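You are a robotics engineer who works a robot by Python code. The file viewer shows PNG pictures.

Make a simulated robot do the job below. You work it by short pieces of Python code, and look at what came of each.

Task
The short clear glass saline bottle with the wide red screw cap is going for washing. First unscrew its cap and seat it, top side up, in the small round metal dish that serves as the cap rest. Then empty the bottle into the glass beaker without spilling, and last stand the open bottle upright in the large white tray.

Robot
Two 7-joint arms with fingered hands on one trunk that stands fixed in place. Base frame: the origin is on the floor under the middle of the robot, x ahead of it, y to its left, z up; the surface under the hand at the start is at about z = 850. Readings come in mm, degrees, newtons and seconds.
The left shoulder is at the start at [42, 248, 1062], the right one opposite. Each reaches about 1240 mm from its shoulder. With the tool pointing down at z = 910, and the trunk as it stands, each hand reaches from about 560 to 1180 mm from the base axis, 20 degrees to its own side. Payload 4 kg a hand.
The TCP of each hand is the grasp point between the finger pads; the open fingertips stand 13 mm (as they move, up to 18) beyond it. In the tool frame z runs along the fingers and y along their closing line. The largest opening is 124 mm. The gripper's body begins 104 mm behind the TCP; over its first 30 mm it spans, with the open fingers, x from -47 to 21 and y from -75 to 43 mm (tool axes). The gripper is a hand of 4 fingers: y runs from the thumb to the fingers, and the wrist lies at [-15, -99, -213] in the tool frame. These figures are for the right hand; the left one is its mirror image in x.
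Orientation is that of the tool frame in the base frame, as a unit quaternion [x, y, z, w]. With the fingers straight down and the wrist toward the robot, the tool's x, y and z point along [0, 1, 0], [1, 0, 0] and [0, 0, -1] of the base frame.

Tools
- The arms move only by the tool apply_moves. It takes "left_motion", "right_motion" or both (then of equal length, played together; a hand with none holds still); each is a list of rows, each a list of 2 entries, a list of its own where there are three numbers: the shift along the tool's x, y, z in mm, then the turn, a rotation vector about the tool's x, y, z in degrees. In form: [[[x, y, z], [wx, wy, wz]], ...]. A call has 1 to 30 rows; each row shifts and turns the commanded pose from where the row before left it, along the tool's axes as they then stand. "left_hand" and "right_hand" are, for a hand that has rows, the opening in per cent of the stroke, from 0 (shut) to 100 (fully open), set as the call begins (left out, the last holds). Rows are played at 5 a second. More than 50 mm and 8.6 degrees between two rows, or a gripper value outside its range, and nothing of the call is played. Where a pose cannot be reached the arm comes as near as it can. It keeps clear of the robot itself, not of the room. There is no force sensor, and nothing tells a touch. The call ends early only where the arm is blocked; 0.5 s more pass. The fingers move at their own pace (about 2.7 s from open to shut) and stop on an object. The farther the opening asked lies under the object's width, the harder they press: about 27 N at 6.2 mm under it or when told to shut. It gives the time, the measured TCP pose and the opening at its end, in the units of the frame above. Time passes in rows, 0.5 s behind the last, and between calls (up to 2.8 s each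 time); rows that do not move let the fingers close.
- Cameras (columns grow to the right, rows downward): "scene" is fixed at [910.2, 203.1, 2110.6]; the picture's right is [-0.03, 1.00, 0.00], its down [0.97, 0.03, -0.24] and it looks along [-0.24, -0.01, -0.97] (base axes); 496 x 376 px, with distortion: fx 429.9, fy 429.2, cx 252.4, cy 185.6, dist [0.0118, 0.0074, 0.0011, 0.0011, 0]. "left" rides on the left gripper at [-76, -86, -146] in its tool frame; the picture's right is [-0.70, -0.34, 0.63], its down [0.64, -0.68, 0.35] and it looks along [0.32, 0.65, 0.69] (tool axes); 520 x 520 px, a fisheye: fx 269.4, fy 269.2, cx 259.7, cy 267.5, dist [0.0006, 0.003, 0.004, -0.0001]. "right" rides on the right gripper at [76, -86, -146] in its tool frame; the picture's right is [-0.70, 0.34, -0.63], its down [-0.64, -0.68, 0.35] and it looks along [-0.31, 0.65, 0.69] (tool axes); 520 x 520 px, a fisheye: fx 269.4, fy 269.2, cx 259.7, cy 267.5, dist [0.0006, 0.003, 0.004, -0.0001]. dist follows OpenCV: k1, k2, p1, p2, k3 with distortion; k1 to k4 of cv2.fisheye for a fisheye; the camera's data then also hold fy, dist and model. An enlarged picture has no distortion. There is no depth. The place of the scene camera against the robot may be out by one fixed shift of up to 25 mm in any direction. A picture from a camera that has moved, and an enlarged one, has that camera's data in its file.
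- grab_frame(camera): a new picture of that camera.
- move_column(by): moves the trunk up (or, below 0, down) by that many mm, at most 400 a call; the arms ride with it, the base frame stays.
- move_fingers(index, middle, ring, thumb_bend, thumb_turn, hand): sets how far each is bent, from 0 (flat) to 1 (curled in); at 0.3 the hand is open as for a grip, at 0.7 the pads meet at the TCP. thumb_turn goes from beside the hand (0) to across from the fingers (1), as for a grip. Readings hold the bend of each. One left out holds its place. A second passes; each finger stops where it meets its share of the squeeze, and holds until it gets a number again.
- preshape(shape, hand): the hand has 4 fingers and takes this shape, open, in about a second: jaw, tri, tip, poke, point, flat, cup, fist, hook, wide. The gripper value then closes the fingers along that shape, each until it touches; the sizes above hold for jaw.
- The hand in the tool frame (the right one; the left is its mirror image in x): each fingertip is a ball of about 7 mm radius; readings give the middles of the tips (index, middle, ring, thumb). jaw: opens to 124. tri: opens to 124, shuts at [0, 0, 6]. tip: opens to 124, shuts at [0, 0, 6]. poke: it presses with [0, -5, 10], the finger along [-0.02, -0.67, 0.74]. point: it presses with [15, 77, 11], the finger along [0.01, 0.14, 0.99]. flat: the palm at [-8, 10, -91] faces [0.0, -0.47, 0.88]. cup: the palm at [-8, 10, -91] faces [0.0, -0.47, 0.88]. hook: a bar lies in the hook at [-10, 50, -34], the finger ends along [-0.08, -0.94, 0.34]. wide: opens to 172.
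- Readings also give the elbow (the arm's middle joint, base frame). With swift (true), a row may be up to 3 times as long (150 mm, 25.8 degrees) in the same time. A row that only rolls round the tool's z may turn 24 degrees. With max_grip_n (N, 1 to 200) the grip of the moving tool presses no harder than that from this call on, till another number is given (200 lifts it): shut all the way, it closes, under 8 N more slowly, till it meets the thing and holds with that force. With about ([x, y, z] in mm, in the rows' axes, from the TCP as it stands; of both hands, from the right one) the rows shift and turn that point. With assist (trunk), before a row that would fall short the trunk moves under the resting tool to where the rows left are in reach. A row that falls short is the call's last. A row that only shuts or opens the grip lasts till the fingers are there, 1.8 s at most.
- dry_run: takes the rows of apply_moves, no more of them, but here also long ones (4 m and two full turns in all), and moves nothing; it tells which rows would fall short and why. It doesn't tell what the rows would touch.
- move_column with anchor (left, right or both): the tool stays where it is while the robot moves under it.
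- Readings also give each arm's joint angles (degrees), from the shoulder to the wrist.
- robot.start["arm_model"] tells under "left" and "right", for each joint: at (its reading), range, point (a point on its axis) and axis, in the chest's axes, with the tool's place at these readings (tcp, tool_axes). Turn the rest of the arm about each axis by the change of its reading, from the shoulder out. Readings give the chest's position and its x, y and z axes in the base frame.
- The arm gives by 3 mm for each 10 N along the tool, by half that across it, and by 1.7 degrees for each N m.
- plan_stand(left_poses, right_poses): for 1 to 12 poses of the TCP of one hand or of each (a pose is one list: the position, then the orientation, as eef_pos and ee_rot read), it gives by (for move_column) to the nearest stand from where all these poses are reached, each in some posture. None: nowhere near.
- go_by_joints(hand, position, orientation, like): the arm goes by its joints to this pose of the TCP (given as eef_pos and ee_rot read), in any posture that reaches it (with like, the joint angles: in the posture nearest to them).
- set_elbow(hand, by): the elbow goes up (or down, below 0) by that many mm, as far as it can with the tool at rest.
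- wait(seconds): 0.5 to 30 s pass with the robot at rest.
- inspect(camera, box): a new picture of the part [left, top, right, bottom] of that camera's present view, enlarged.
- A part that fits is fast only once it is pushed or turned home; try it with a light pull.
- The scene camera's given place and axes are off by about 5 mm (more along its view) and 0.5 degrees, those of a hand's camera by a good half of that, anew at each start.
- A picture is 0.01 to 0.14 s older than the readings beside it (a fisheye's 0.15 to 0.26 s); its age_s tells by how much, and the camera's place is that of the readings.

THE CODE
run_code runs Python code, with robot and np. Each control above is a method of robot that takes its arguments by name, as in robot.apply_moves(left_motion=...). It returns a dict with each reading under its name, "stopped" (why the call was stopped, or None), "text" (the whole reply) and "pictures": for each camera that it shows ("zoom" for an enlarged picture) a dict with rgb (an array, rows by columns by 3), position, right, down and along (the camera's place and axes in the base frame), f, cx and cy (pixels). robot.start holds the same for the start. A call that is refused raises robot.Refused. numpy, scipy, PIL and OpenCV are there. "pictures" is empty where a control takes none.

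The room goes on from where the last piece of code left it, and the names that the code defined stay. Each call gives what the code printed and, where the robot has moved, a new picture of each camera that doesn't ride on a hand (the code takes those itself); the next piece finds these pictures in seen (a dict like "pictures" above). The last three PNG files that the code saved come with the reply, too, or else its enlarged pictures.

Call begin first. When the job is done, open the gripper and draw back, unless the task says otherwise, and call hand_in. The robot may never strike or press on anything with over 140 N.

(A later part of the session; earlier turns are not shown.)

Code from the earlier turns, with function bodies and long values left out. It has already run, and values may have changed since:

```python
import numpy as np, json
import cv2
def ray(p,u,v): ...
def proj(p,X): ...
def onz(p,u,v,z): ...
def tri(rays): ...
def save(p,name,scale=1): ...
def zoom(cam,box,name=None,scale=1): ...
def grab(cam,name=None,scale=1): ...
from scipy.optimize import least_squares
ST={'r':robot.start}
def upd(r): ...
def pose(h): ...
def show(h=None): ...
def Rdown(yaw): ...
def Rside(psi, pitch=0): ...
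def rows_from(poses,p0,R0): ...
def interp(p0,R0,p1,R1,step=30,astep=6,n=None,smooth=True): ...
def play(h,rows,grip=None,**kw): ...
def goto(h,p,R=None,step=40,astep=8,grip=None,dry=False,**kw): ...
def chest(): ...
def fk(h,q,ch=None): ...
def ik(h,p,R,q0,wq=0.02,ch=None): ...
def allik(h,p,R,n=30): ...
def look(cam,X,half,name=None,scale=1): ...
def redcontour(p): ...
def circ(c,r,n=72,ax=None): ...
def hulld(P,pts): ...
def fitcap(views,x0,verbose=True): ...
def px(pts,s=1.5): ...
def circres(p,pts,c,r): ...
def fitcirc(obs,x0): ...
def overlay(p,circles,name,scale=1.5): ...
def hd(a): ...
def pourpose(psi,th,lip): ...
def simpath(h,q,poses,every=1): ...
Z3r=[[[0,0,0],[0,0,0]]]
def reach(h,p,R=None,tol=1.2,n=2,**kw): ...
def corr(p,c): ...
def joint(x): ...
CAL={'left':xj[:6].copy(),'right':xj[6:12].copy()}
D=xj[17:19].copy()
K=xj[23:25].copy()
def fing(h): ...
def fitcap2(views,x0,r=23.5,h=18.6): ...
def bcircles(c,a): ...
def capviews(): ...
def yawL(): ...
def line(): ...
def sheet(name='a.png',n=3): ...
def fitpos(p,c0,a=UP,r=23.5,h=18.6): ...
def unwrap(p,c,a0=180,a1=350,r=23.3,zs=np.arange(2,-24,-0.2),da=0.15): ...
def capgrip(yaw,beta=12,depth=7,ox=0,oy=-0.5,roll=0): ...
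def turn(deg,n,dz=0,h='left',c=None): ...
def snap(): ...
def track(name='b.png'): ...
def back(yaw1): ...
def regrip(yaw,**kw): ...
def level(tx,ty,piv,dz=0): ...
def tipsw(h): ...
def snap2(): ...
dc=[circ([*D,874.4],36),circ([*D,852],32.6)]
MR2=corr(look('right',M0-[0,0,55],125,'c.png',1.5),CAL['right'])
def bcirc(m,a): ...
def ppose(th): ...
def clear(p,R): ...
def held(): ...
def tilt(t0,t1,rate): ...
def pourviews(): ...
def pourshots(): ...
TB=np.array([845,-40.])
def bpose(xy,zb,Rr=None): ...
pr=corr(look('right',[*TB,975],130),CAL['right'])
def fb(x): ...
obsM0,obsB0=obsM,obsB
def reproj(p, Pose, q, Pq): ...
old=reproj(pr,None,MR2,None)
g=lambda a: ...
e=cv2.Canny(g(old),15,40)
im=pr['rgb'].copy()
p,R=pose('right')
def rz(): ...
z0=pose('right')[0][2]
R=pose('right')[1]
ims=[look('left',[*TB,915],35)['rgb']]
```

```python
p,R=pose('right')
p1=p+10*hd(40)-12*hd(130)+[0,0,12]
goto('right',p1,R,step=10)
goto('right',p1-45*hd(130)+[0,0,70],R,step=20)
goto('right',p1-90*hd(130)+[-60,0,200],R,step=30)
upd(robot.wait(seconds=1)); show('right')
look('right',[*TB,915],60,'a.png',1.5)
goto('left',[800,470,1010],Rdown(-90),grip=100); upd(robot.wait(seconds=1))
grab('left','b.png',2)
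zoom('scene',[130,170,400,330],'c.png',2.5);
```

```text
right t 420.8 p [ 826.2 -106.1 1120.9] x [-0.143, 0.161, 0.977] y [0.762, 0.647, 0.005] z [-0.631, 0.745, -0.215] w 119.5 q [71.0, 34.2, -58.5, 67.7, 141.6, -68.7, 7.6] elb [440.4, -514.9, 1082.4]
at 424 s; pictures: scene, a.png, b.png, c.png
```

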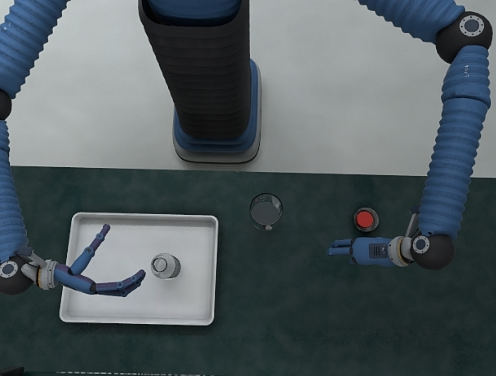

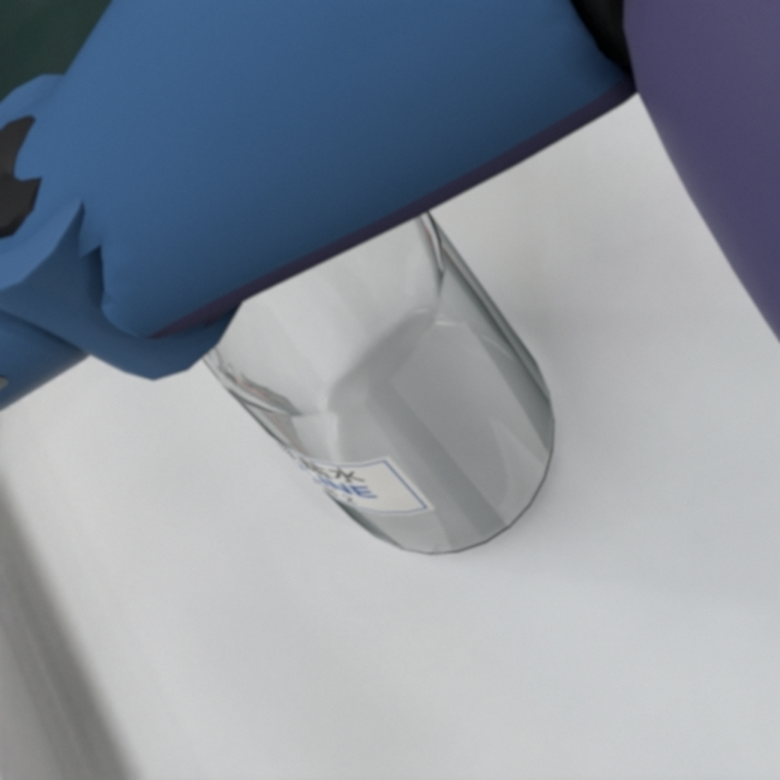

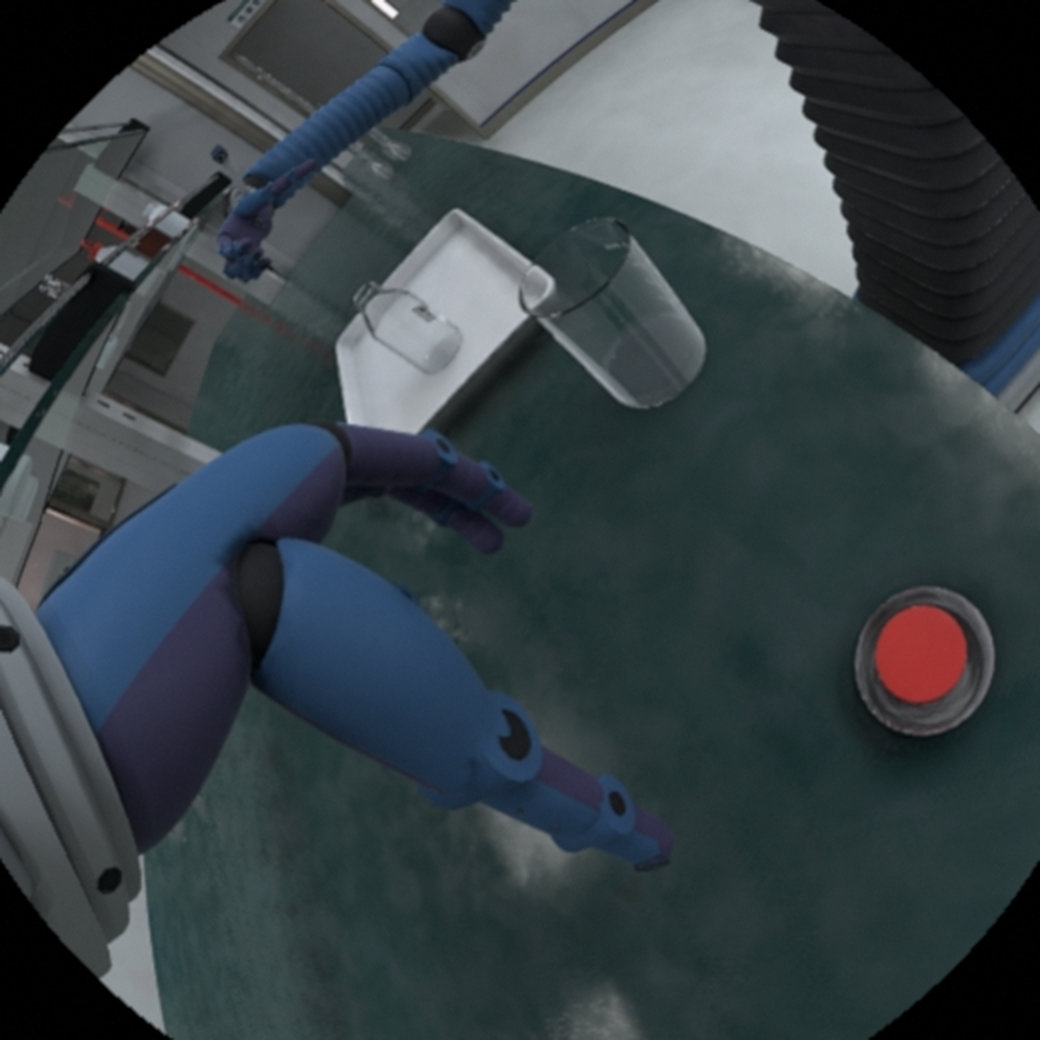

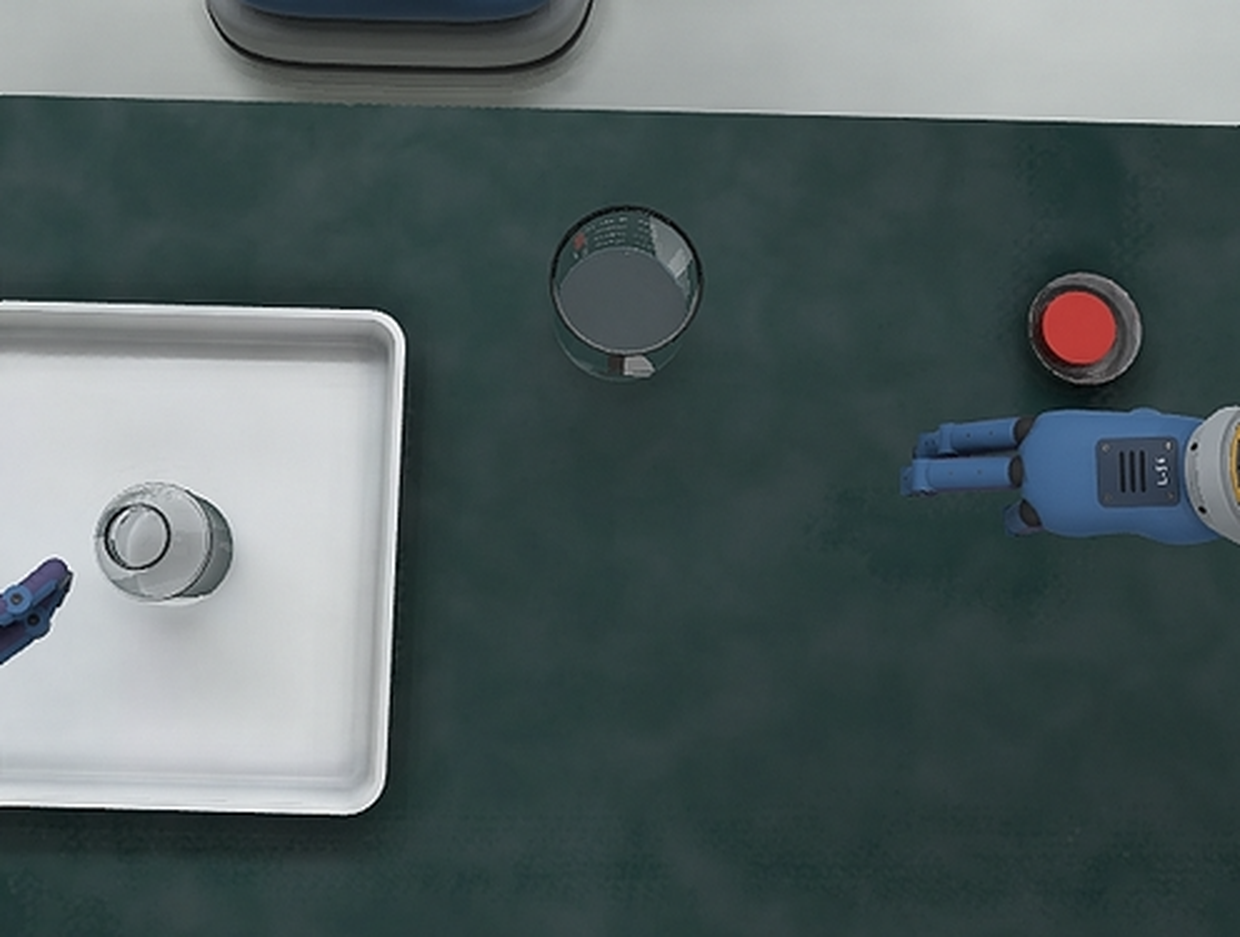

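```python
pc=corr(look('left',[*D,868],40),CAL['left'])
ct=redcontour(pc)[::4]
s=least_squares(lambda x:hulld(proj(pc,circ(x,23.5,180)),ct),[*D,870],loss='soft_l1'); print('cap top (level model)',s.x,'res px',np.round(np.median(np.abs(s.fun)),2))
overlay(pc,[circ(s.x,23.5)]+dc,'a.png')
look('left',[K[0]+10,K[1],880],70,'b.png',1.5)
goto('left',[760,600,1180],Rdown(-60)); upd(robot.wait(seconds=1)); show()
zoom('scene',[235,175,395,275],'c.png',1.7);
```

```text
cap top (level model) [693.9 524.2 873.7] res px 0.25
left t 427.0 p [ 759.9  601.7 1178.7] x [0.87, 0.493, -0.005] y [0.493, -0.87, 0.005] z [-0.002, -0.007, -1.0] w 123.8 q [114.6, 65.8, -103.6, 72.5, 126.8, -77.8, -54.8] elb [244.1, 708.0, 1309.0]
right t 427.0 p [ 827.4 -105.  1119.4] x [-0.144, 0.161, 0.976] y [0.763, 0.647, 0.006] z [-0.631, 0.745, -0.216] w 119.5 q [70.8, 34.1, -58.4, 67.3, 141.6, -68.9, 7.4] elb [443.4, -513.2, 1081.7]
at 427 s; pictures: scene, a.png, b.png, c.png
```

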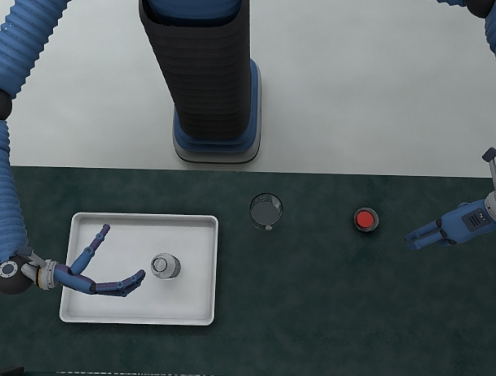

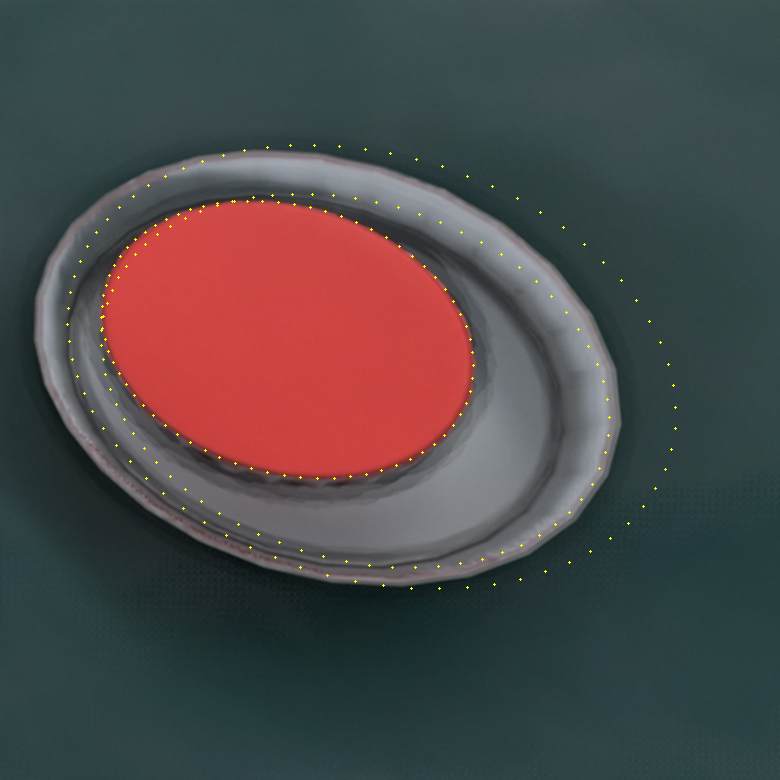

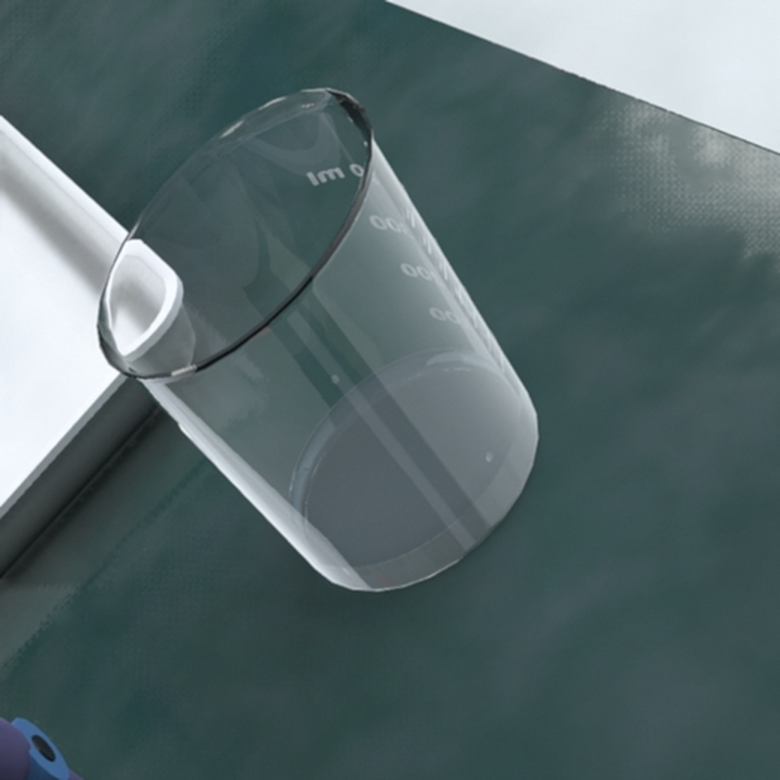

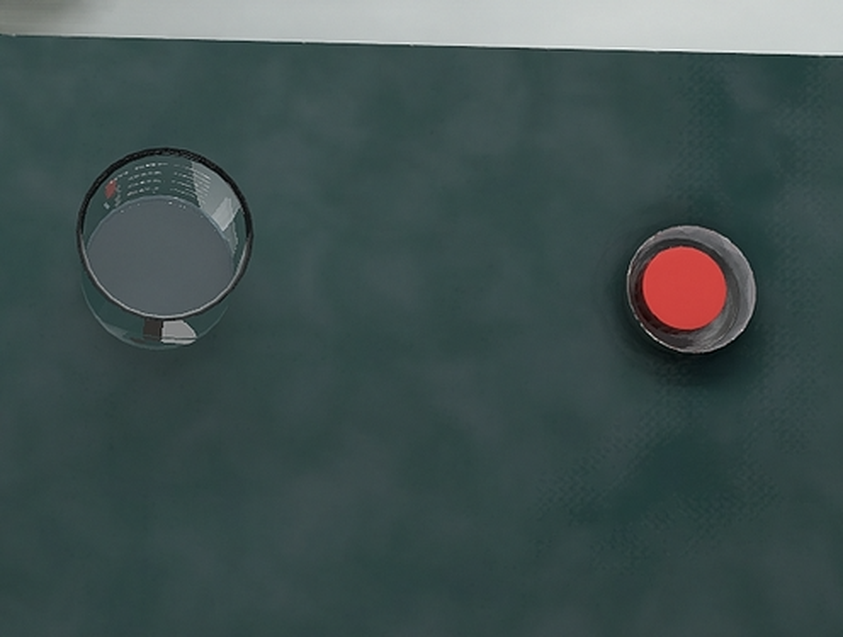

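Request:
hand_in()

```text
Handed in.
```

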